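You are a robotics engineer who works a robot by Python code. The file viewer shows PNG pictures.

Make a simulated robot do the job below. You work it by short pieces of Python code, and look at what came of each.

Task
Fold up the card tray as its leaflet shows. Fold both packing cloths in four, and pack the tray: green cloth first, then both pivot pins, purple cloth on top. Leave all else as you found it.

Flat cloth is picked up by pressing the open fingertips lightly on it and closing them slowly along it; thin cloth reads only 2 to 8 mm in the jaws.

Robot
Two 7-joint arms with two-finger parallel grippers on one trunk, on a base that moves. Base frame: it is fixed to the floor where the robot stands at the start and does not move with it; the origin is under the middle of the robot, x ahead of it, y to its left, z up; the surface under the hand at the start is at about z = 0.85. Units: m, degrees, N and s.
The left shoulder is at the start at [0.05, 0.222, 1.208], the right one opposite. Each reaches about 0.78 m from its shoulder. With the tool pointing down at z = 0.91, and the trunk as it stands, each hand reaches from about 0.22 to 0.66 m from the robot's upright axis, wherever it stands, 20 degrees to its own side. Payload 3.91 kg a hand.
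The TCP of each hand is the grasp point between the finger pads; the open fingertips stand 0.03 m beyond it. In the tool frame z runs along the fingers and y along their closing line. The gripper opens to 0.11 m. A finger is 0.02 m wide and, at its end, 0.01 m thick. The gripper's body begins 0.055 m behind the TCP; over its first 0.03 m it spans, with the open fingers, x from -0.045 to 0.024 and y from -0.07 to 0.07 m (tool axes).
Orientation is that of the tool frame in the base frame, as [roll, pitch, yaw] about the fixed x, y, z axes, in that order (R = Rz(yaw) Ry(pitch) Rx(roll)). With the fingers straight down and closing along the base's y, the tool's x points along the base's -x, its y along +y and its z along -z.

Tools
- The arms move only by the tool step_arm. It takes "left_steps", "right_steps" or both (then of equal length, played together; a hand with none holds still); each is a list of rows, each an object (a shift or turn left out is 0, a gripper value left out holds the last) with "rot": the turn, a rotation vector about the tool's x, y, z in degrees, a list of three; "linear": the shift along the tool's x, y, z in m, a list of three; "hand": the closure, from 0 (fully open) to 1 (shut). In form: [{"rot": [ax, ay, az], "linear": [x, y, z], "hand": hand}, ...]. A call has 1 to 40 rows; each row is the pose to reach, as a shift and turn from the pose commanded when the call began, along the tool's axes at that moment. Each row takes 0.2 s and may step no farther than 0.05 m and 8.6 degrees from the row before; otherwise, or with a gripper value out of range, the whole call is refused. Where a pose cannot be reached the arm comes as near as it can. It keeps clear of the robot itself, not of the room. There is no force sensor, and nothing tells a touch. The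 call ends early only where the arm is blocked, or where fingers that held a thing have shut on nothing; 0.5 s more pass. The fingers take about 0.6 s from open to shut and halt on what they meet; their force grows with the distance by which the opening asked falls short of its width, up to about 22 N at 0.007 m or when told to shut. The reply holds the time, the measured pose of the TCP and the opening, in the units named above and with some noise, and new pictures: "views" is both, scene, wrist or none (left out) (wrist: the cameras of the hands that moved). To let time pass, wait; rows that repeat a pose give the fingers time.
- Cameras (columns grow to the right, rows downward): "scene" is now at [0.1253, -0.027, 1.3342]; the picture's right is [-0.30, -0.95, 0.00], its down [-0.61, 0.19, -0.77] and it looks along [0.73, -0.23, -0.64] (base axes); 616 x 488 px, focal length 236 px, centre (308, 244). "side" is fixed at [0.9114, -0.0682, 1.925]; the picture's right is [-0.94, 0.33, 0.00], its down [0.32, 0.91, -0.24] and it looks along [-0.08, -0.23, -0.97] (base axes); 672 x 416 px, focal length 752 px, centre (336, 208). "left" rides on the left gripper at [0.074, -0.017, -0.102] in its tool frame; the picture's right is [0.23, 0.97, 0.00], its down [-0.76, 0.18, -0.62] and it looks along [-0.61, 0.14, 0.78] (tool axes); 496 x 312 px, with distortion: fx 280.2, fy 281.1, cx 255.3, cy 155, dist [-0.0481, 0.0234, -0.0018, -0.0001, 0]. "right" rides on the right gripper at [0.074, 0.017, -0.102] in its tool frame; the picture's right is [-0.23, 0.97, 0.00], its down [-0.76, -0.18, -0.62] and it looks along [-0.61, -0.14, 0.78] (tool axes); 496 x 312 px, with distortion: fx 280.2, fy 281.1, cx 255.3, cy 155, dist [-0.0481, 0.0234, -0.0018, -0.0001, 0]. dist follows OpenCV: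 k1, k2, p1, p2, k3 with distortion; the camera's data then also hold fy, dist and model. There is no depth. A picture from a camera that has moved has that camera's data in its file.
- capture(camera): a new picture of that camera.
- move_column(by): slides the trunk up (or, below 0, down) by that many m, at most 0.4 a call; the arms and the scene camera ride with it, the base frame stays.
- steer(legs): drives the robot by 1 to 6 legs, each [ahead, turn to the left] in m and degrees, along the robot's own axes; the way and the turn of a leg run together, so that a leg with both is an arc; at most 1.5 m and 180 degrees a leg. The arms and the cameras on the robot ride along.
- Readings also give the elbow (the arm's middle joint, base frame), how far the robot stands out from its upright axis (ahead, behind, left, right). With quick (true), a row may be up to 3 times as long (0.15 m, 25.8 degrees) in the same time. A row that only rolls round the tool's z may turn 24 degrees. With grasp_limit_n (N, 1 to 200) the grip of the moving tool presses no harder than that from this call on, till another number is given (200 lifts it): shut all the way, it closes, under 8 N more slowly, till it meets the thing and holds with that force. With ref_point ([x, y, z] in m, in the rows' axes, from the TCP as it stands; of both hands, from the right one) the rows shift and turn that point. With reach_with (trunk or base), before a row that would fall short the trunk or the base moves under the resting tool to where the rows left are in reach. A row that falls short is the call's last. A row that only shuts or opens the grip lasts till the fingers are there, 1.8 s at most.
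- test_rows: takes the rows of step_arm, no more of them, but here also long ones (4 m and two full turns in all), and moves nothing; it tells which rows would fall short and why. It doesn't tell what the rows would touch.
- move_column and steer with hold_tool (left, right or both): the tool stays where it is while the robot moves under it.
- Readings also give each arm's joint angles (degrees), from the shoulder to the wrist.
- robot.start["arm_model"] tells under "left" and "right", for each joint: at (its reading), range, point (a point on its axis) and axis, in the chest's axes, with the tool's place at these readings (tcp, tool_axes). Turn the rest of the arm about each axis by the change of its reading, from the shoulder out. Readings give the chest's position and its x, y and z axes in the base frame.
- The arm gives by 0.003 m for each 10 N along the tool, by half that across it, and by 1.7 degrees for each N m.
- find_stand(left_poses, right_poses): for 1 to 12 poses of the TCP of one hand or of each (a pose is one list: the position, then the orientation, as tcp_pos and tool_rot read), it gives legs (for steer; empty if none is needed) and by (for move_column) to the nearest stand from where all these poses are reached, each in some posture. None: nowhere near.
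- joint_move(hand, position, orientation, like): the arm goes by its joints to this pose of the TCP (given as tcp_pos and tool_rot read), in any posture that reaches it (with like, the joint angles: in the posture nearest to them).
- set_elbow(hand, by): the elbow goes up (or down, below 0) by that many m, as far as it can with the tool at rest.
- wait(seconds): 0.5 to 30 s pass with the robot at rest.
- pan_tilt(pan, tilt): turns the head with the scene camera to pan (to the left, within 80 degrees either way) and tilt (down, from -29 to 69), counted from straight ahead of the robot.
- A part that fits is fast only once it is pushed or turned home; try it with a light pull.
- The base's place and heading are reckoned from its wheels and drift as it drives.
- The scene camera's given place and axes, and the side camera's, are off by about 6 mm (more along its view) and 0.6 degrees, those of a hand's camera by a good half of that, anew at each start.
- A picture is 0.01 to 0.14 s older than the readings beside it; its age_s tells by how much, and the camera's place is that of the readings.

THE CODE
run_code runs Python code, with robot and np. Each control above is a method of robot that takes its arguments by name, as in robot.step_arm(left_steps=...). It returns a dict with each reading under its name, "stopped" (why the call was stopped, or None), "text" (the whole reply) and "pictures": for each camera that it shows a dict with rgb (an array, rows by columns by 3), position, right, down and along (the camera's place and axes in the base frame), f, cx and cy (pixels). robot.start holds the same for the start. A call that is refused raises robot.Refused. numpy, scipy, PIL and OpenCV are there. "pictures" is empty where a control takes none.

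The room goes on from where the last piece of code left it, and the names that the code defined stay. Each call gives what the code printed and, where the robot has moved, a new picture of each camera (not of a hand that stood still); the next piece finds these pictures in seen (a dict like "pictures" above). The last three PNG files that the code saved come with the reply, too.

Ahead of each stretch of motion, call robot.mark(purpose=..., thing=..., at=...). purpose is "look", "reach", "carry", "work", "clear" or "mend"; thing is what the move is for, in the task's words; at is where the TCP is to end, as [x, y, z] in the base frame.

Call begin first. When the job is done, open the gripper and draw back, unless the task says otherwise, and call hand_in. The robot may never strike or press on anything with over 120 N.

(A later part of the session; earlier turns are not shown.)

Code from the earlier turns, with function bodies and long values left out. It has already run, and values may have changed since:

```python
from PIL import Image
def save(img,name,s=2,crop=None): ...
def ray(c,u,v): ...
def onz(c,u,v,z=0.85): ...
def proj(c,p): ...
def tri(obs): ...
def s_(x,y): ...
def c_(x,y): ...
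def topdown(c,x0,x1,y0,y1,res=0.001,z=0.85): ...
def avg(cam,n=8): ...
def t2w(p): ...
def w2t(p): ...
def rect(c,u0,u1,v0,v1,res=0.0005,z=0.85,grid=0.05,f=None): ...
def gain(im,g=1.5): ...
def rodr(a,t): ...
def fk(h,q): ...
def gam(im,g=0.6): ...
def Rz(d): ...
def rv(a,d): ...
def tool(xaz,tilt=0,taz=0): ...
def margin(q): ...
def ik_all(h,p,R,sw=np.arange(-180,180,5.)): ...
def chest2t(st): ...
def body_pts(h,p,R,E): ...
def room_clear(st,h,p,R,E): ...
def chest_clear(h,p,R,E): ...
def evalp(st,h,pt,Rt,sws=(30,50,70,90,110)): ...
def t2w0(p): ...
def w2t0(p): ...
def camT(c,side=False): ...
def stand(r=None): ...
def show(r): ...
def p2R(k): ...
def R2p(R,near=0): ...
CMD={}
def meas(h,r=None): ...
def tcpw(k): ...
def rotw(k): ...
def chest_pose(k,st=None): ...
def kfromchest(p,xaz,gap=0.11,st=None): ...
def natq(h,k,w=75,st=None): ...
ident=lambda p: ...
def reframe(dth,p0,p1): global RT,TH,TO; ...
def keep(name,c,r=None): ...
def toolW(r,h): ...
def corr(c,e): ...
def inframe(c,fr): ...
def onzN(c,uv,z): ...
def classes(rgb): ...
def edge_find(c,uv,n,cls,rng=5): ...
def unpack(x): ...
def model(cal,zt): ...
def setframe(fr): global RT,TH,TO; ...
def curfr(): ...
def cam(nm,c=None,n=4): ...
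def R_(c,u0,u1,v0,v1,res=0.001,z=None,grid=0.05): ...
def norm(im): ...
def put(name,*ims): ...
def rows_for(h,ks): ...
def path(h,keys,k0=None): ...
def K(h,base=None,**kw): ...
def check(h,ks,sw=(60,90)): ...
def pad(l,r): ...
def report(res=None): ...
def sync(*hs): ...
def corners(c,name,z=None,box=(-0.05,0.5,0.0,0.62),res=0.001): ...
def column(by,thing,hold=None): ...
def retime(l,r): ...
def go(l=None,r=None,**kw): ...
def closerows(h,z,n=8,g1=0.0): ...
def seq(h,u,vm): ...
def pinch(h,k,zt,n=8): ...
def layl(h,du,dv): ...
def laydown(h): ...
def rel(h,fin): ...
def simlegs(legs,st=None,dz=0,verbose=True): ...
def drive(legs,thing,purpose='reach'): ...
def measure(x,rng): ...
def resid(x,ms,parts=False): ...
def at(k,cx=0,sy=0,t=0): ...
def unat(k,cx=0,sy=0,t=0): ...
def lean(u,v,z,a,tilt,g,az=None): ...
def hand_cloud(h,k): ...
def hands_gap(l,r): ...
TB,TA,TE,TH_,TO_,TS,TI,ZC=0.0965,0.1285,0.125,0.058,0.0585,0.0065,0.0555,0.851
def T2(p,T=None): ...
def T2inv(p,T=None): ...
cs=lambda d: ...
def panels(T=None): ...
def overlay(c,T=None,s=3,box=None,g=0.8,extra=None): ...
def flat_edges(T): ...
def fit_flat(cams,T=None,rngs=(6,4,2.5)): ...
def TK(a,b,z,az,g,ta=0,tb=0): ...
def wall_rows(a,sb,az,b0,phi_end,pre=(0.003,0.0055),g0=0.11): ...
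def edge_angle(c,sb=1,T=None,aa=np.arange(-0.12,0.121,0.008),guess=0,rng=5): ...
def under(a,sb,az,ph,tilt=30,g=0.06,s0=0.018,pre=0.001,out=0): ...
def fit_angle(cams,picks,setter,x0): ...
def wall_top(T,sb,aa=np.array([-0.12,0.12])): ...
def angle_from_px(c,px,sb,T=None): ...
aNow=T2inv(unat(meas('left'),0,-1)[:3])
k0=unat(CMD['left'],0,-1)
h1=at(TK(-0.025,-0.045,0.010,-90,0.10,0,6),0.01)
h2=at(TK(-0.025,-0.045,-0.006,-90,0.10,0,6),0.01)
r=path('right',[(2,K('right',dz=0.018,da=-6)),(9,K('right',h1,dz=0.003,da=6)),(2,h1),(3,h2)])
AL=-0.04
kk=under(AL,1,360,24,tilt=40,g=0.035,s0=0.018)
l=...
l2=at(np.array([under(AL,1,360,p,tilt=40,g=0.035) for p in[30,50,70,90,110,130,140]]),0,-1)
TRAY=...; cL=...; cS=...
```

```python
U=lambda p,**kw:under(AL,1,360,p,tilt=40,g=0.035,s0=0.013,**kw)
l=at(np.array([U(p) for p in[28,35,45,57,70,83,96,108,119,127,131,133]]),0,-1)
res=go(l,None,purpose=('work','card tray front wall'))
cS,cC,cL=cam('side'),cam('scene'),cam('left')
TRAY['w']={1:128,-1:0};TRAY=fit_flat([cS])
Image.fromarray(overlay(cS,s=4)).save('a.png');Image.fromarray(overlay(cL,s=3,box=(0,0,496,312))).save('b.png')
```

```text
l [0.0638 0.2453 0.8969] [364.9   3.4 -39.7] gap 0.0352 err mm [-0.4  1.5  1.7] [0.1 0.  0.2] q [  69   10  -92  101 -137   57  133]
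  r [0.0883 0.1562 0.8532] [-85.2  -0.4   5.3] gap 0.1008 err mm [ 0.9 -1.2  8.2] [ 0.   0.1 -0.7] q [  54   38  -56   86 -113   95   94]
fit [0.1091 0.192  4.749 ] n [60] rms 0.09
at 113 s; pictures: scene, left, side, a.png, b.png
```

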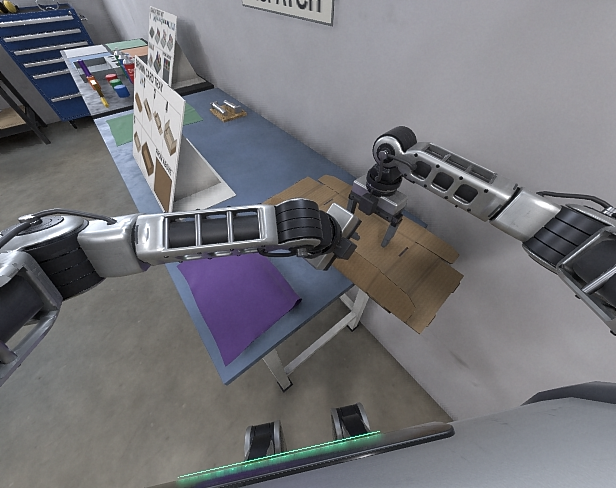

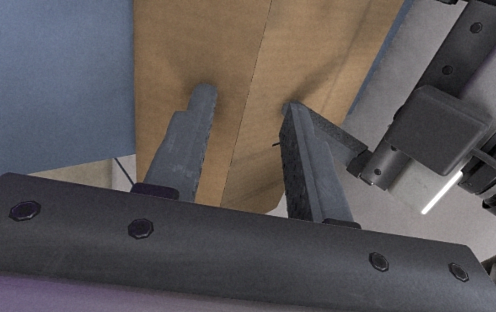

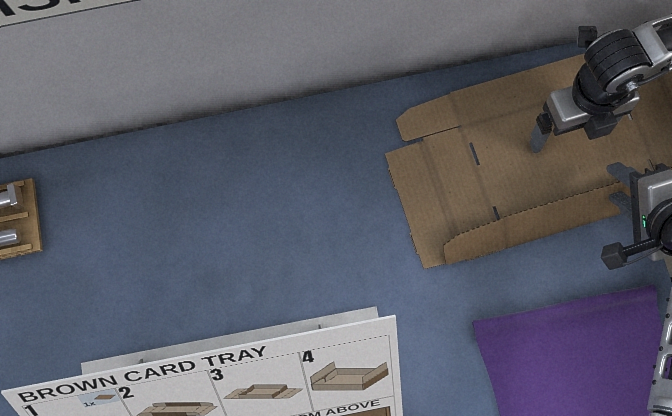

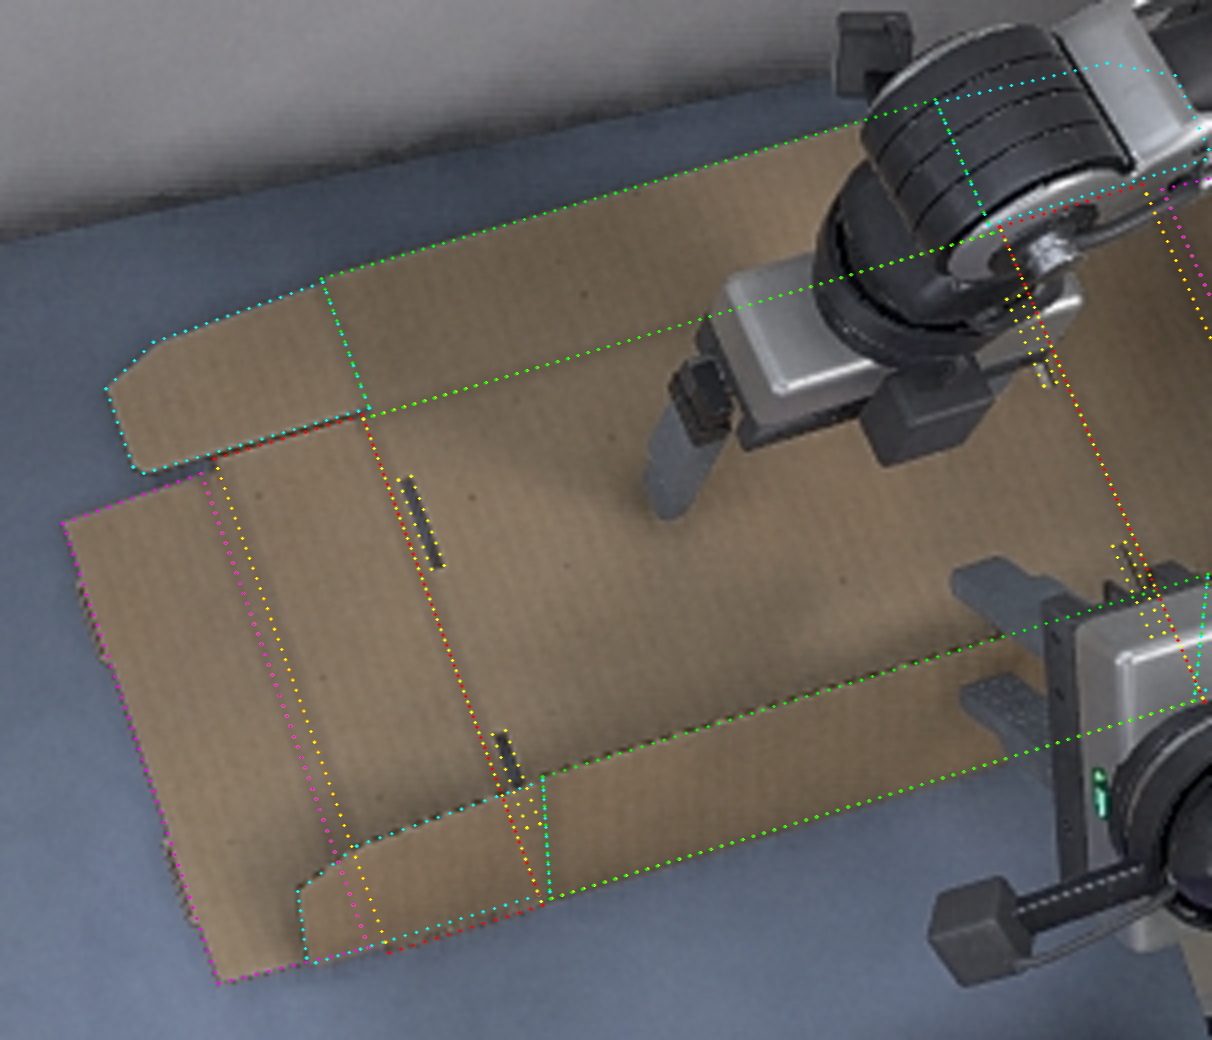

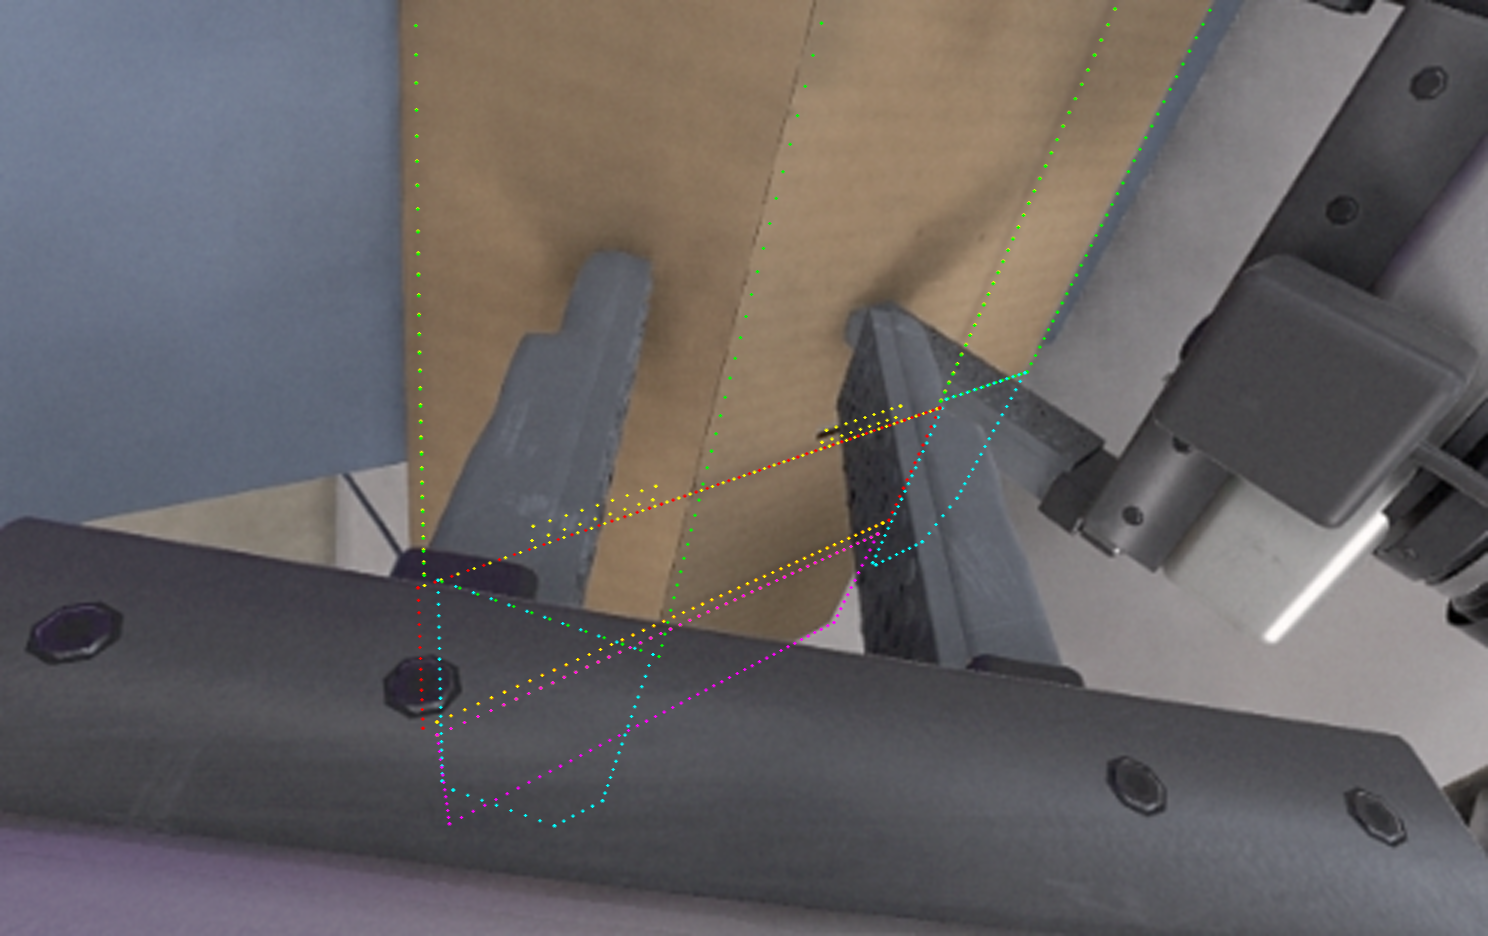

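```python
l=at(np.array([U(p) for p in[129,118,104,90,77,68,65]]),0,-1)
res=go(l,None,purpose=('clear','card tray front wall'))
cS,cC,cL=cam('side'),cam('scene'),cam('left')
TRAY['w']={1:85,-1:0};TRAY=fit_flat([cS])
Image.fromarray(overlay(cS,s=4)).save('a.png');Image.fromarray(overlay(cL,s=3,box=(0,0,496,312))).save('b.png')
```

```text
l [0.0606 0.2907 0.9018] [364.9   3.4 -40. ] gap 0.0346 err mm [-0.1 -0.2  0. ] [ 0.2  0.1 -0.1] q [  68   18  -92  112 -140   59  136]
  r [0.0883 0.1563 0.8532] [-85.2  -0.5   5.4] gap 0.1008 err mm [ 0.9 -1.1  8.2] [ 0.   0.1 -0.6] q [  54   38  -56   86 -113   95   94]
fit [0.1091 0.192  4.7628] n [60] rms 0.08
at 115 s; pictures: scene, left, side, a.png, b.png
```

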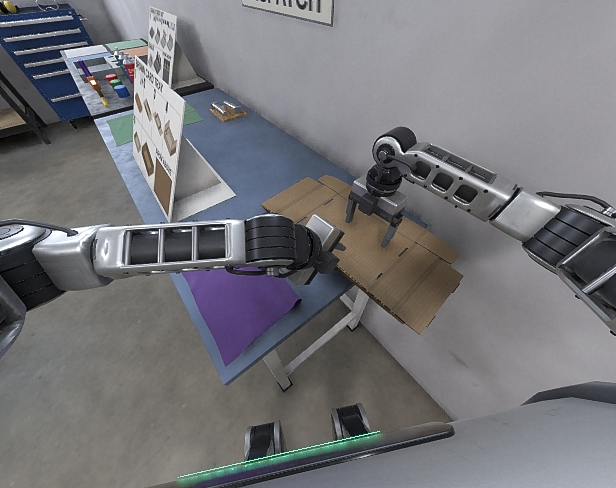

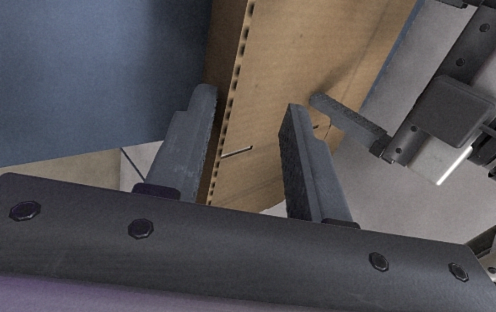

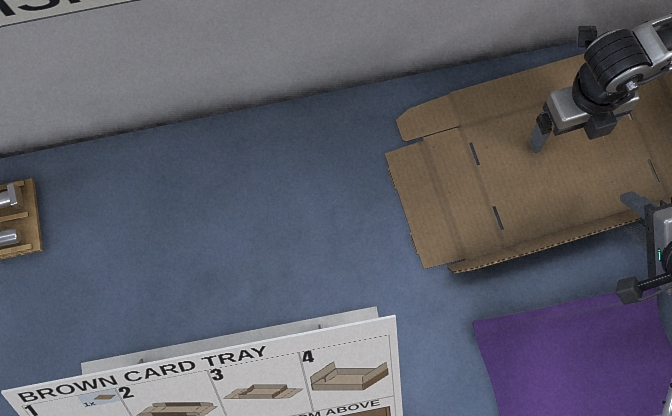

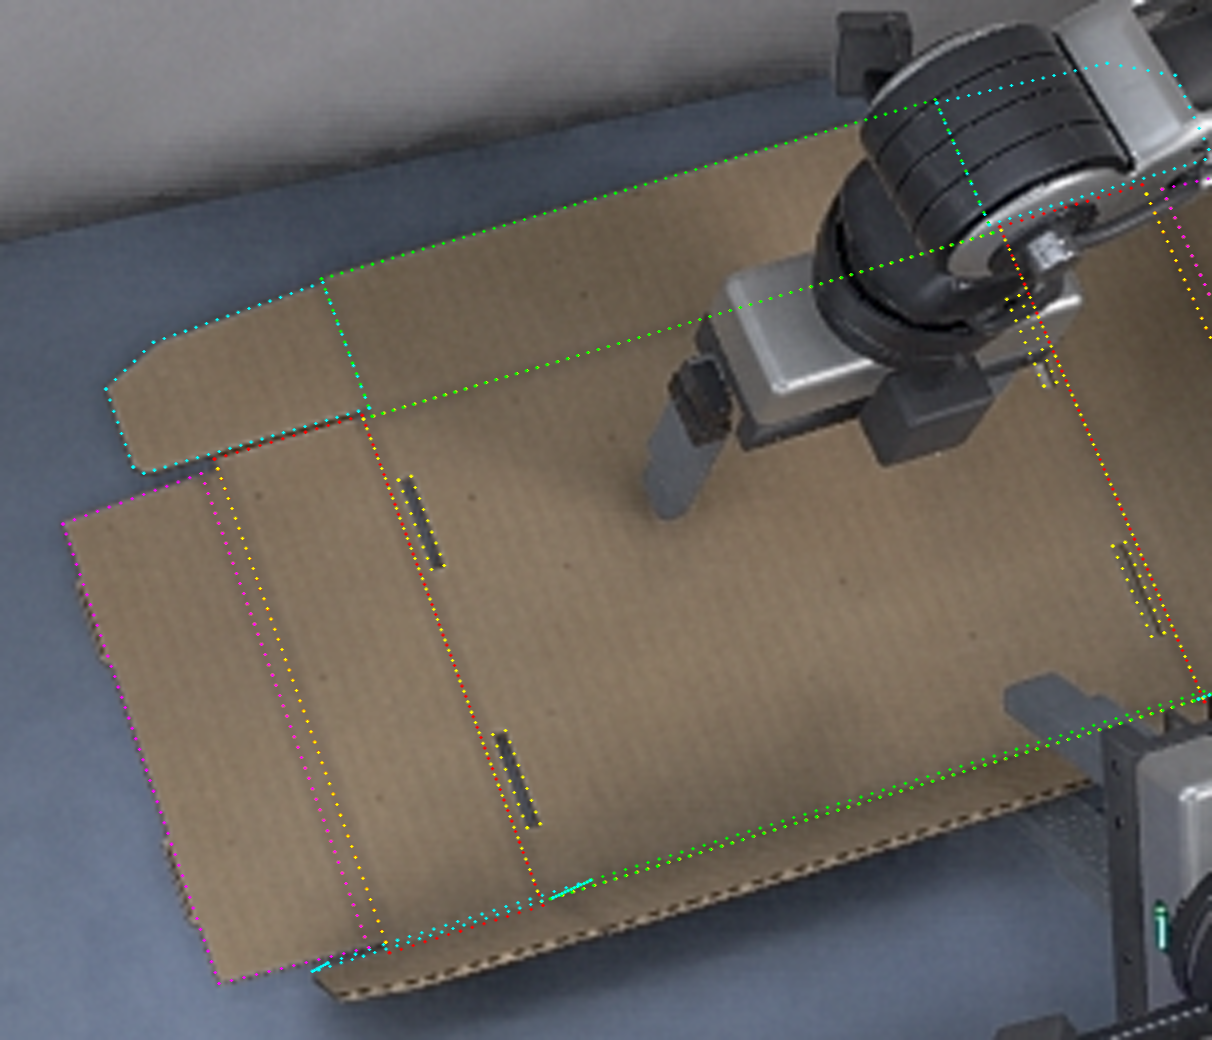

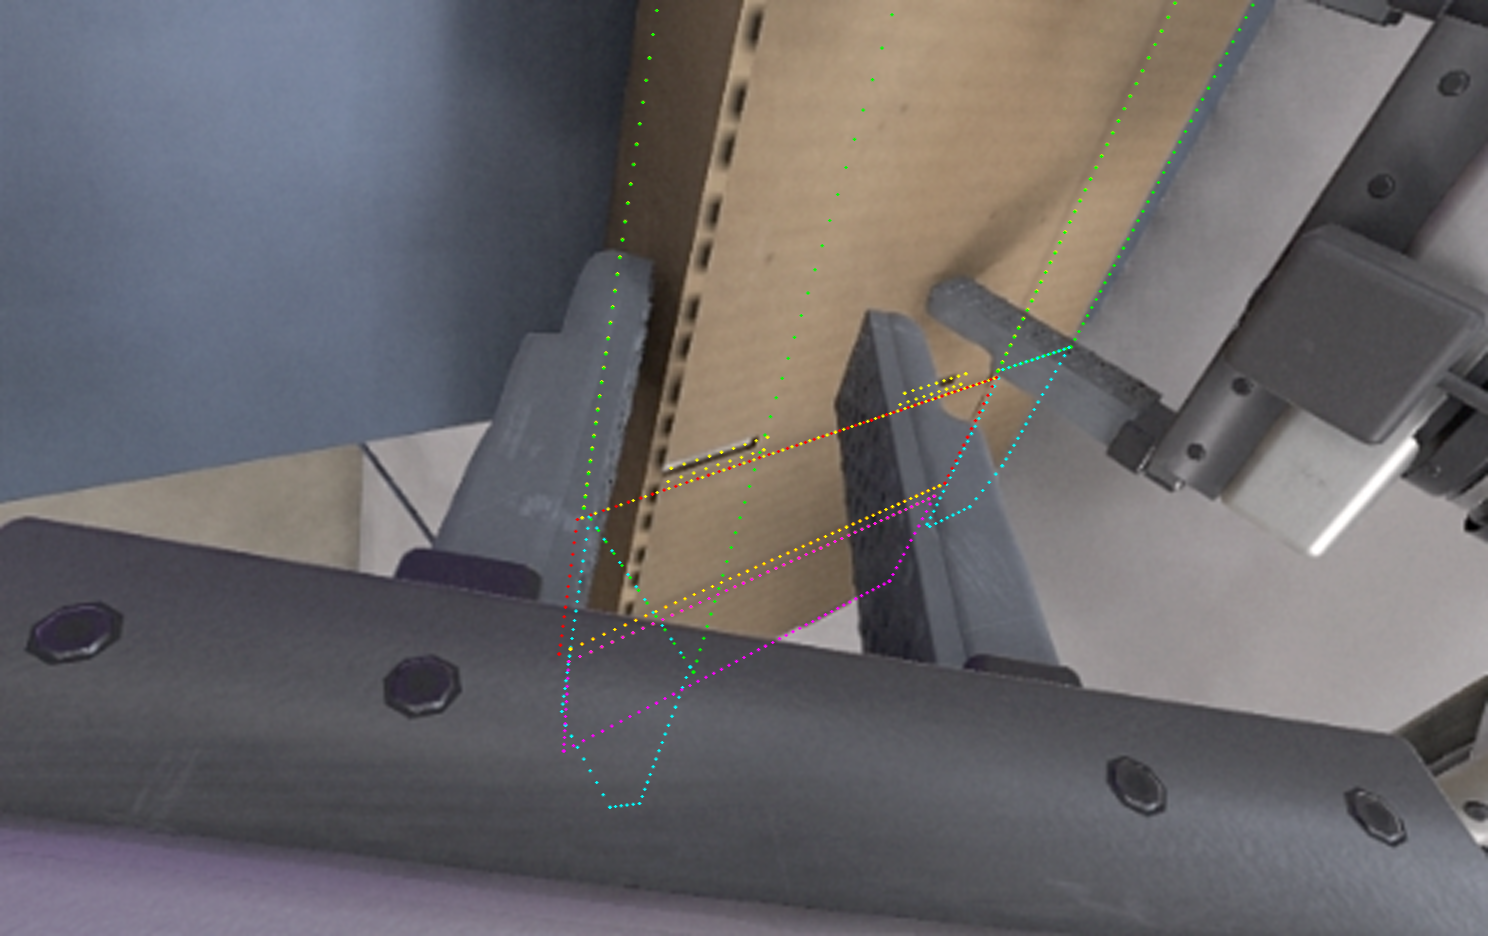

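```python
def under(a,sb,az,ph,tilt=30,g=0.06,s0=0.018,pre=0.001,out=0):
    c,s=cs(ph);ct,st=cs(tilt)
    if ph<=90-tilt:
        b=TB+(TH_-pre)*c+0.001*s-s0*st;z=0.001+(TH_-pre)*s-0.001*c-s0*ct
    else:
        R=TH_-pre-s0;n=0.001+max(0,0.009*np.sin(np.radians(ph-180+tilt)));b=TB+R*c+n*s;z=0.001+R*s-n*c
    return TK(a,sb*(b+out),z,az,g,0,-sb*tilt)
print(angle_from_px(cL,(248.5,10),1),angle_from_px(cS,(560,245),1))
l=at(np.array([U(p) for p in[70,82,97,112,126,139,151,160,166,169,170]]),0,-1);print(hands_gap(l,None))
res=go(l,None,purpose=('work','card tray front wall'))
cS,cC,cL=cam('side'),cam('scene'),cam('left')
TRAY['w']={1:165,-1:0};TRAY=fit_flat([cS])
Image.fromarray(overlay(cS,s=4)).save('a.png');Image.fromarray(overlay(cL,s=3,box=(0,0,496,312))).save('b.png')
l=at(np.array([U(p) for p in[166,154,138,120,102,86,74,68]]),0,-1)
res=go(l,None,purpose=('clear','card tray front wall'))
cS,cC,cL=cam('side'),cam('scene'),cam('left')
TRAY['w']={1:85,-1:0};TRAY=fit_flat([cS])
Image.fromarray(overlay(cS,s=4)).save('c.png')
```

```text
[np.float64(65.0)] [np.float64(64.0)]
0.036053172241390076
  l [0.0652 0.234  0.887 ] [364.9   3.5 -39.4] gap 0.0342 err mm [-0.6  4.7 11.7] [0.1 0.2 0.4] q [  68    8  -92   96 -137   55  132]
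  r [0.0883 0.1551 0.8531] [-85.2  -0.3   4.8] gap 0.1008 err mm [ 0.9 -2.3  8.1] [-0.   0.2 -1.2] q [  54   38  -57   85 -114   95   94]
fit [0.1091 0.1906 4.7079] n [60] rms 0.1
  l [0.0605 0.2871 0.9029] [364.9   3.4 -40. ] gap 0.0346 err mm [-0.5 -0.4  0.2] [ 0.2  0.2 -0.1] q [  68   17  -92  111 -140   59  136]
  r [0.0883 0.155  0.8532] [-85.2  -0.4   5.2] gap 0.1008 err mm [ 0.9 -2.3  8.2] [ 0.   0.1 -0.8] q [  54   38  -56   86 -113   95   94]
fit [0.1091 0.1906 4.7222] n [60] rms 0.09
at 121 s; pictures: scene, left, side, a.png, b.png, c.png
```

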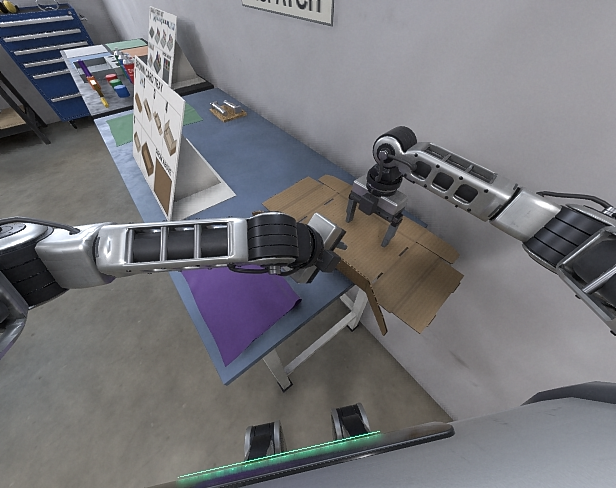

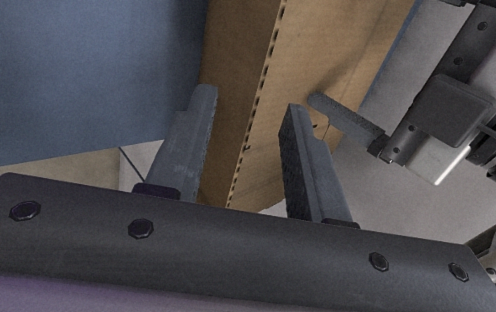

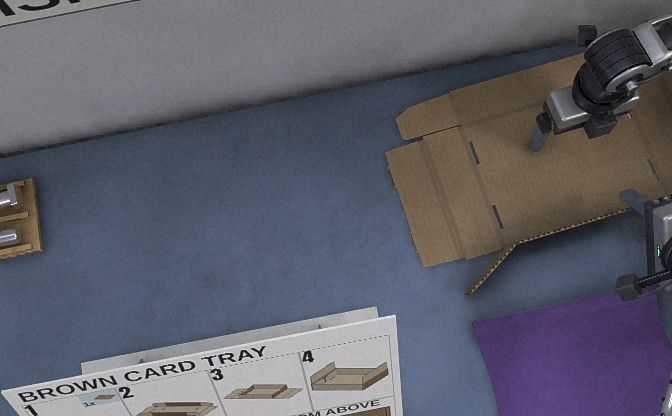

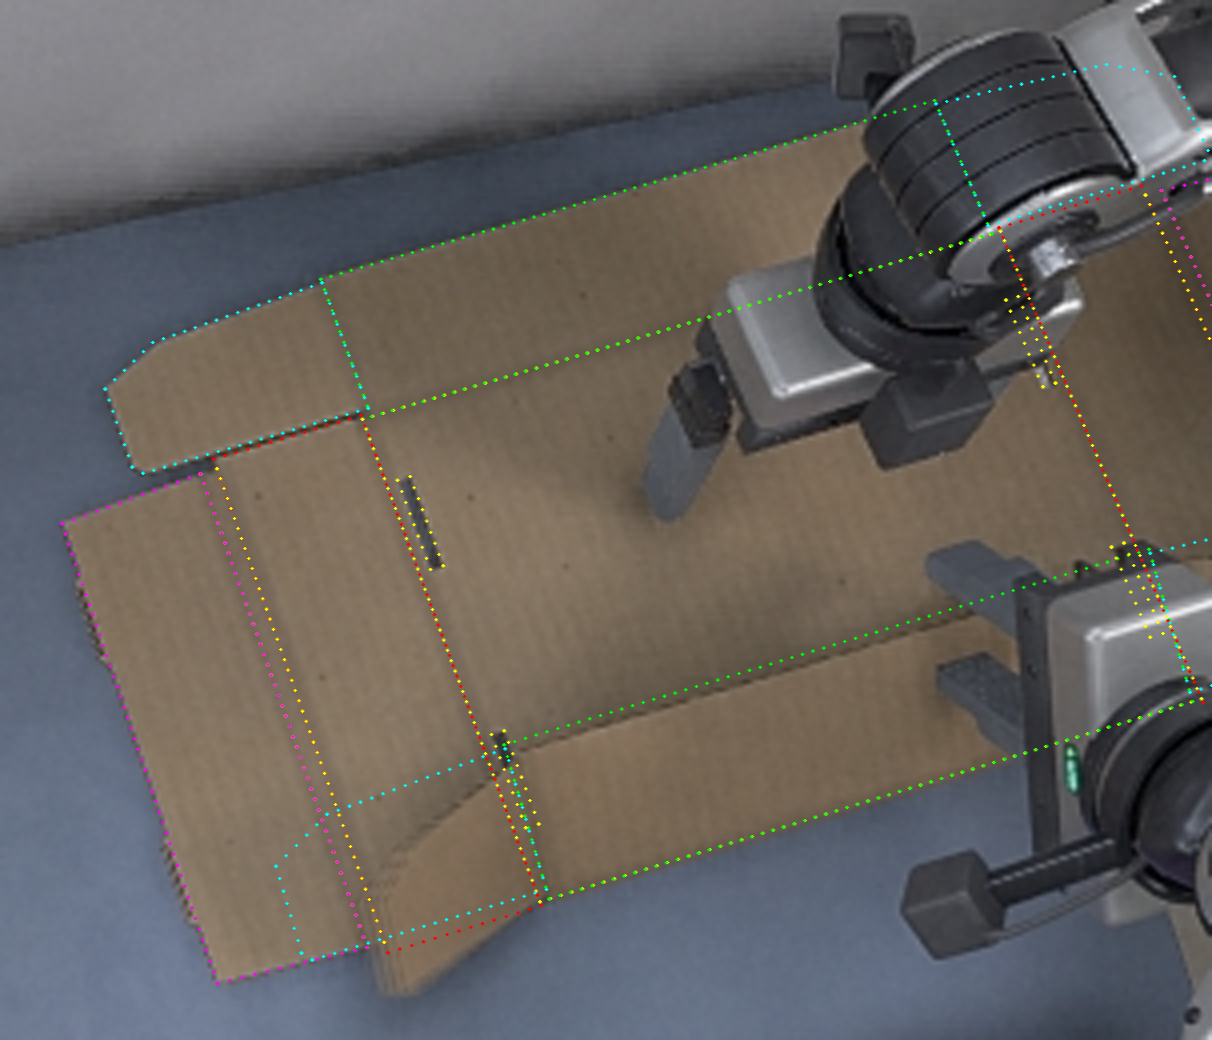

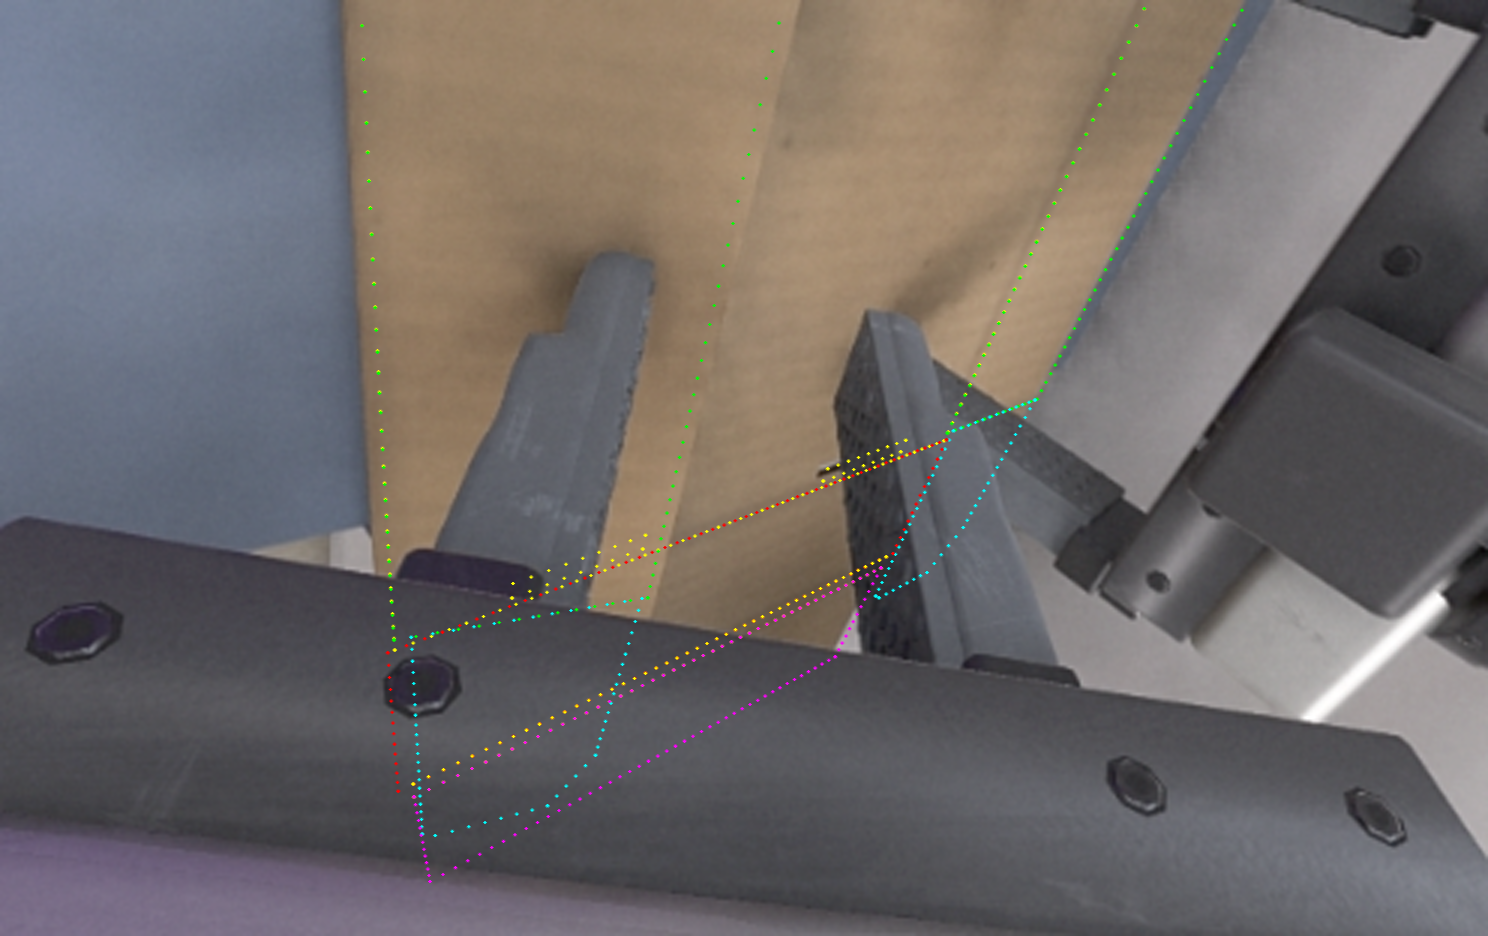

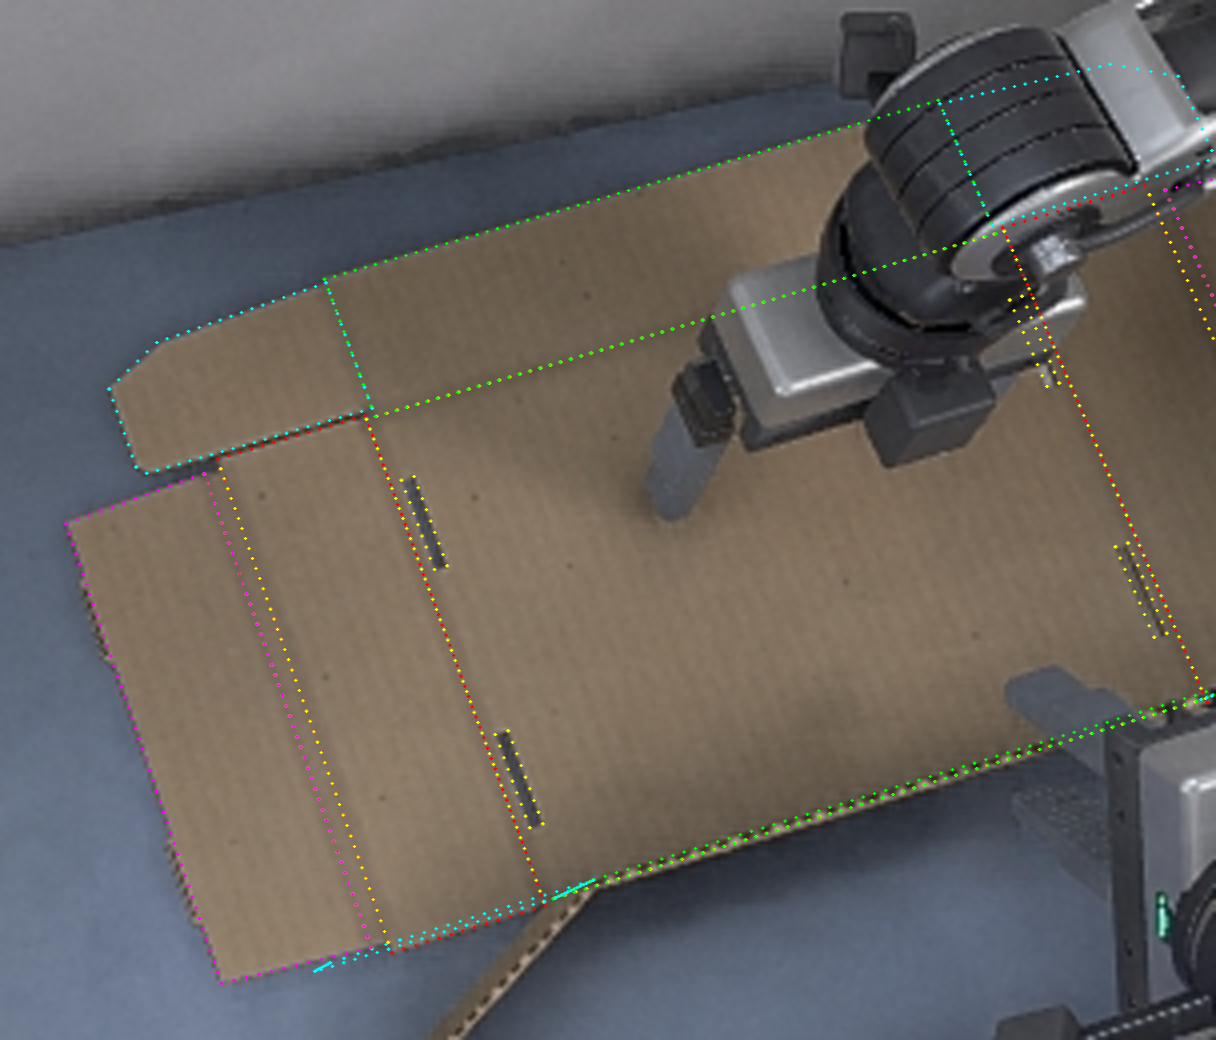

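```python
def ear_angle(c,px,sa,sb,pt=(0.069,0.0525),T=None):
    T=dict(T or TRAY);best=None
    for e in np.arange(-90,181,0.5):
        c1,s1=cs(T['w'][sb]);d=np.array([0,sb*c1,s1]);n=np.array([0,-sb*s1,c1]);c2,s2=cs(e)
        p=T2(np.array([sa*TE,sb*TB,0])+(np.array([sa*c2,0,0])+n*s2)*pt[0]+d*pt[1],T);er=np.linalg.norm(proj(c,p)[0]-px)
        if best is None or er<best[1]: best=(e,round(er,1))
    return best
print(angle_from_px(cL,(283,5),1),angle_from_px(cS,(560,232.5),1))
TRAY['w']={1:83,-1:0}
print(ear_angle(cS,(468.5,292),1,1,(0.092,0.040)),ear_angle(cC,(386,331),-1,1,(0.092,0.040)))
TRAY['e'][1,1]=-38;TRAY['e'][-1,1]=-25
Image.fromarray(overlay(cS,s=4)).save('a.png');Image.fromarray(overlay(cC,s=6)).save('b.png')
T1=dict(TRAY,u=0.115,v=0.268,yaw=-8)
def TKt(T,*a,**k):
    global TRAY
    old=TRAY;TRAY=T
    try: return TK(*a,**k)
    finally: TRAY=old
hp=T2inv(unat(meas('right'),0.01)[:3]);print(hp)
r=path('right',[(4,K('right',dz=0.003)),(12,at(TKt(T1,hp[0],hp[1]+0.003,-0.003,-91,0.10,0,6),0.01))])
l=path('left',[(4,K('left',dv=0.045,dz=0.045,tv=-33)),(12,np.array([0.10,0.36,0.965,290,0,-18,0.09]))])
go(l,r,test=True);print(hands_gap(l,r))
```

```text
[np.float64(81.25)] [np.float64(79.0)]
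(np.float64(-29.0), np.float64(0.3)) (np.float64(-30.5), np.float64(0.1))
[-0.0237 -0.0436  0.0013]
left: stand 0.254 wall 0.315 chest 0.135 jointmargin 24 step 0.021/8.0 n=17
right: stand 0.324 wall 0.053 chest 0.204 jointmargin 37 step 0.009/1.5 n=17
every row is in reach
0.0533041015433973
at 121 s; pictures: scene, side, a.png, b.png
```

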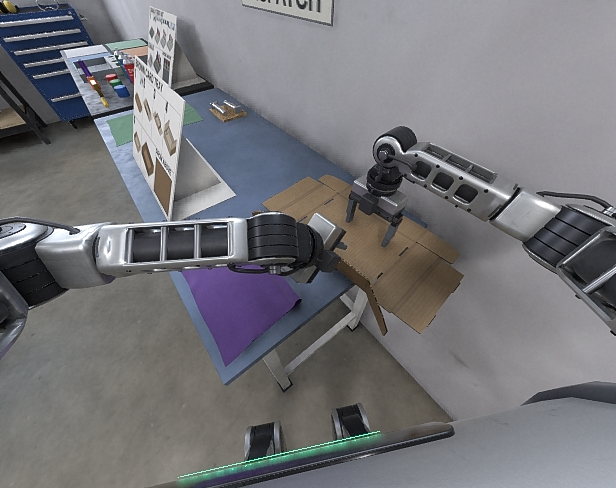

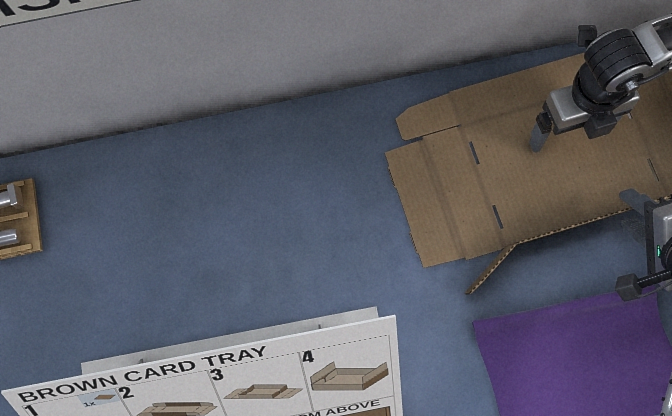

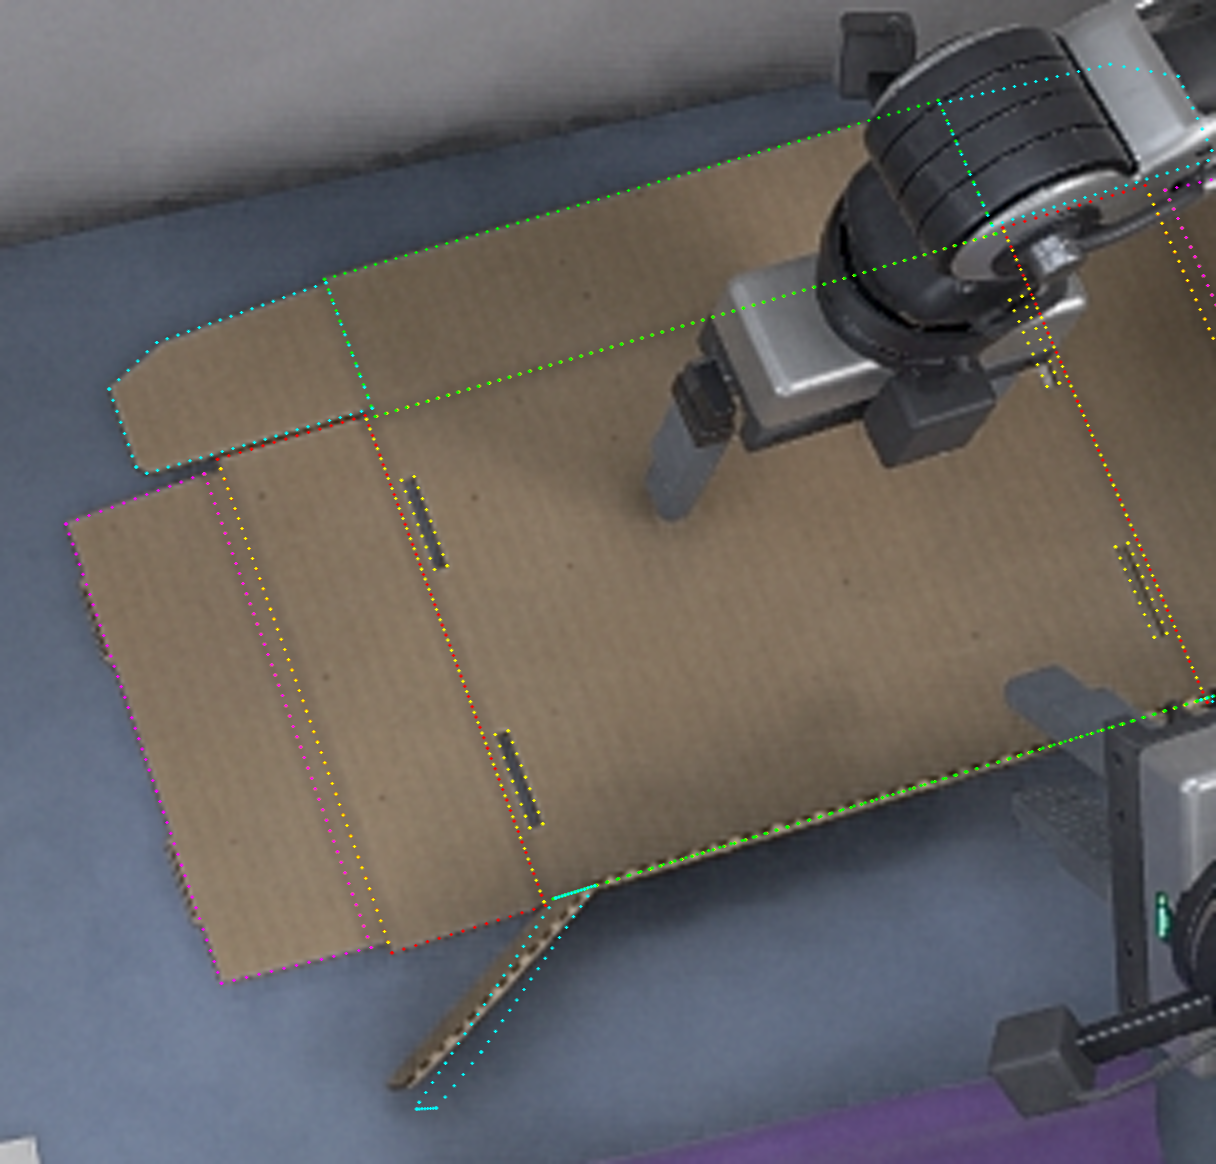

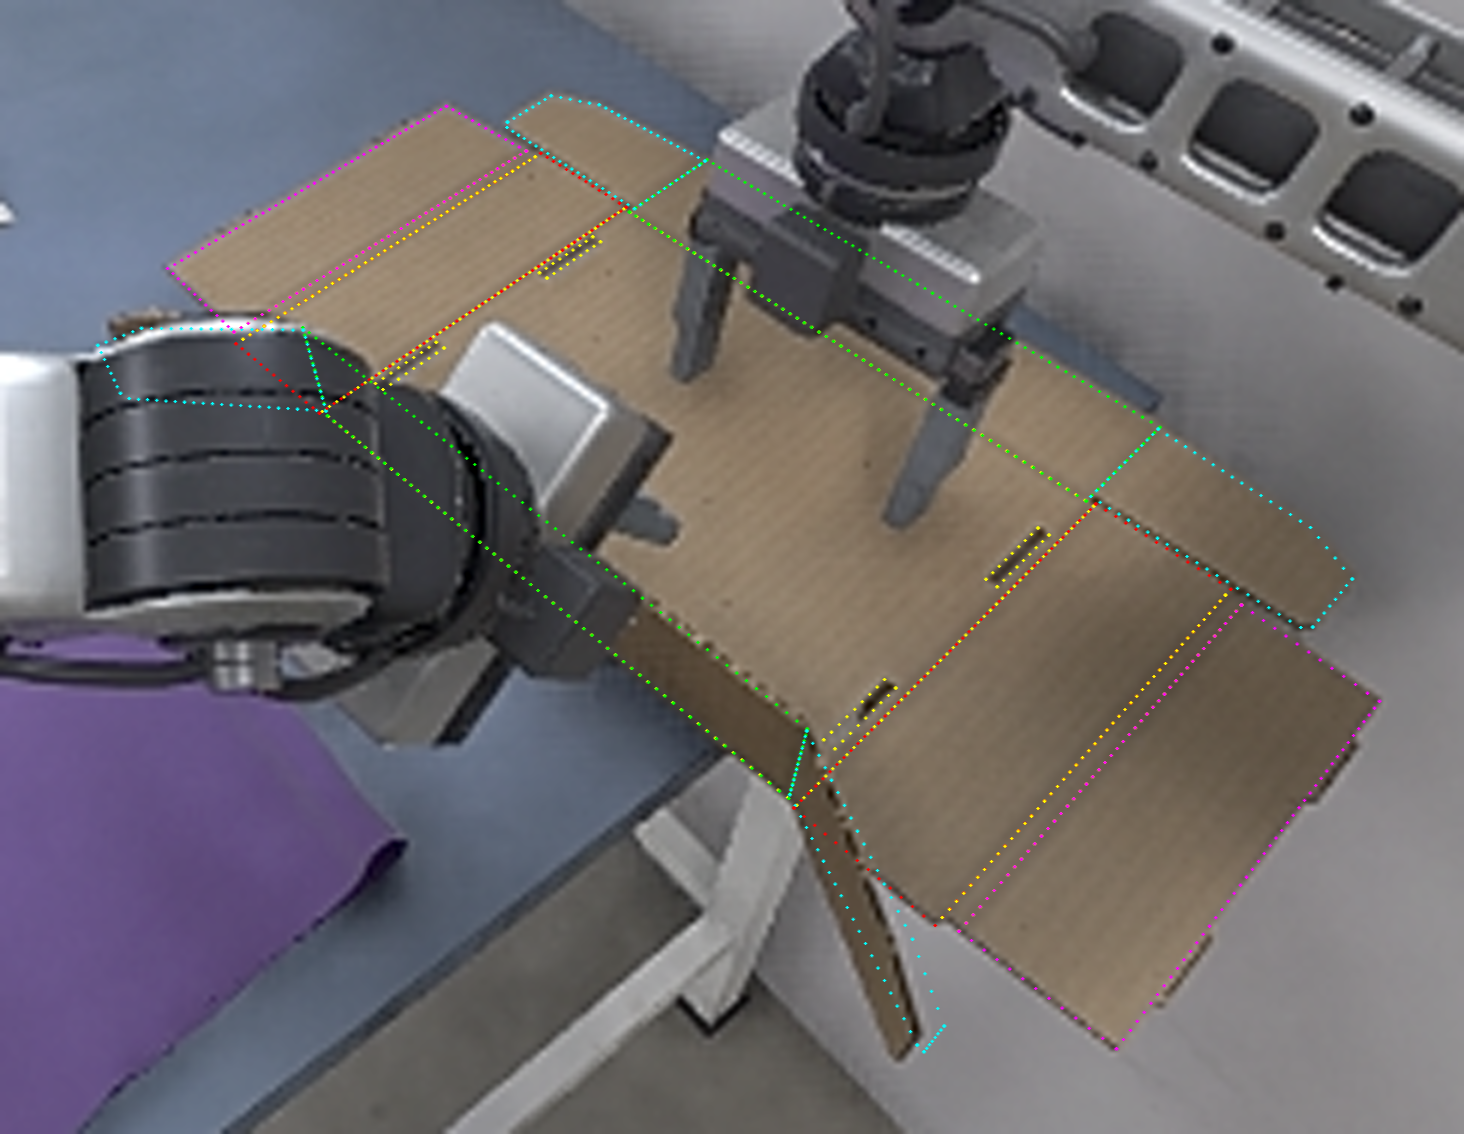

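```python
TRAY['w']={1:81,-1:0};TRAY['e'][1,1]=-29;TRAY['e'][-1,1]=-31
res=go(l,r,purpose=('carry','card tray','r'));print(w2t(res['right_elbow']))
cS,cC,cL=cam('side'),cam('scene'),cam('left')
TRAY=dict(TRAY,u=T1['u'],v=T1['v'],yaw=T1['yaw']);TRAY=fit_flat([cS],rngs=(10,7,4,3))
Image.fromarray(overlay(cS,s=4)).save('a.png');Image.fromarray(overlay(cL,s=3,box=(0,0,496,312))).save('b.png')
```

```text
l [0.1001 0.359  0.9651] [289.9  -0.  -17.9] gap 0.089 err mm [ 0.1 -1.   0.1] [-0.1 -0.   0.1] q [ 91  22 -94 110 -99  70  49]
  r [0.0879 0.2383 0.8533] [-99.    0.9   5.6] gap 0.1011 err mm [ 0.4 -2.6  5.3] [ 0.   0.1 -0.3] q [  50   34  -57   97 -117   97  121]
[-0.1868  0.1268  1.031 ]
fit [ 0.116   0.2687 -8.2828] n [57] rms 0.1
at 124 s; pictures: scene, right, left, side, a.png, b.png
```

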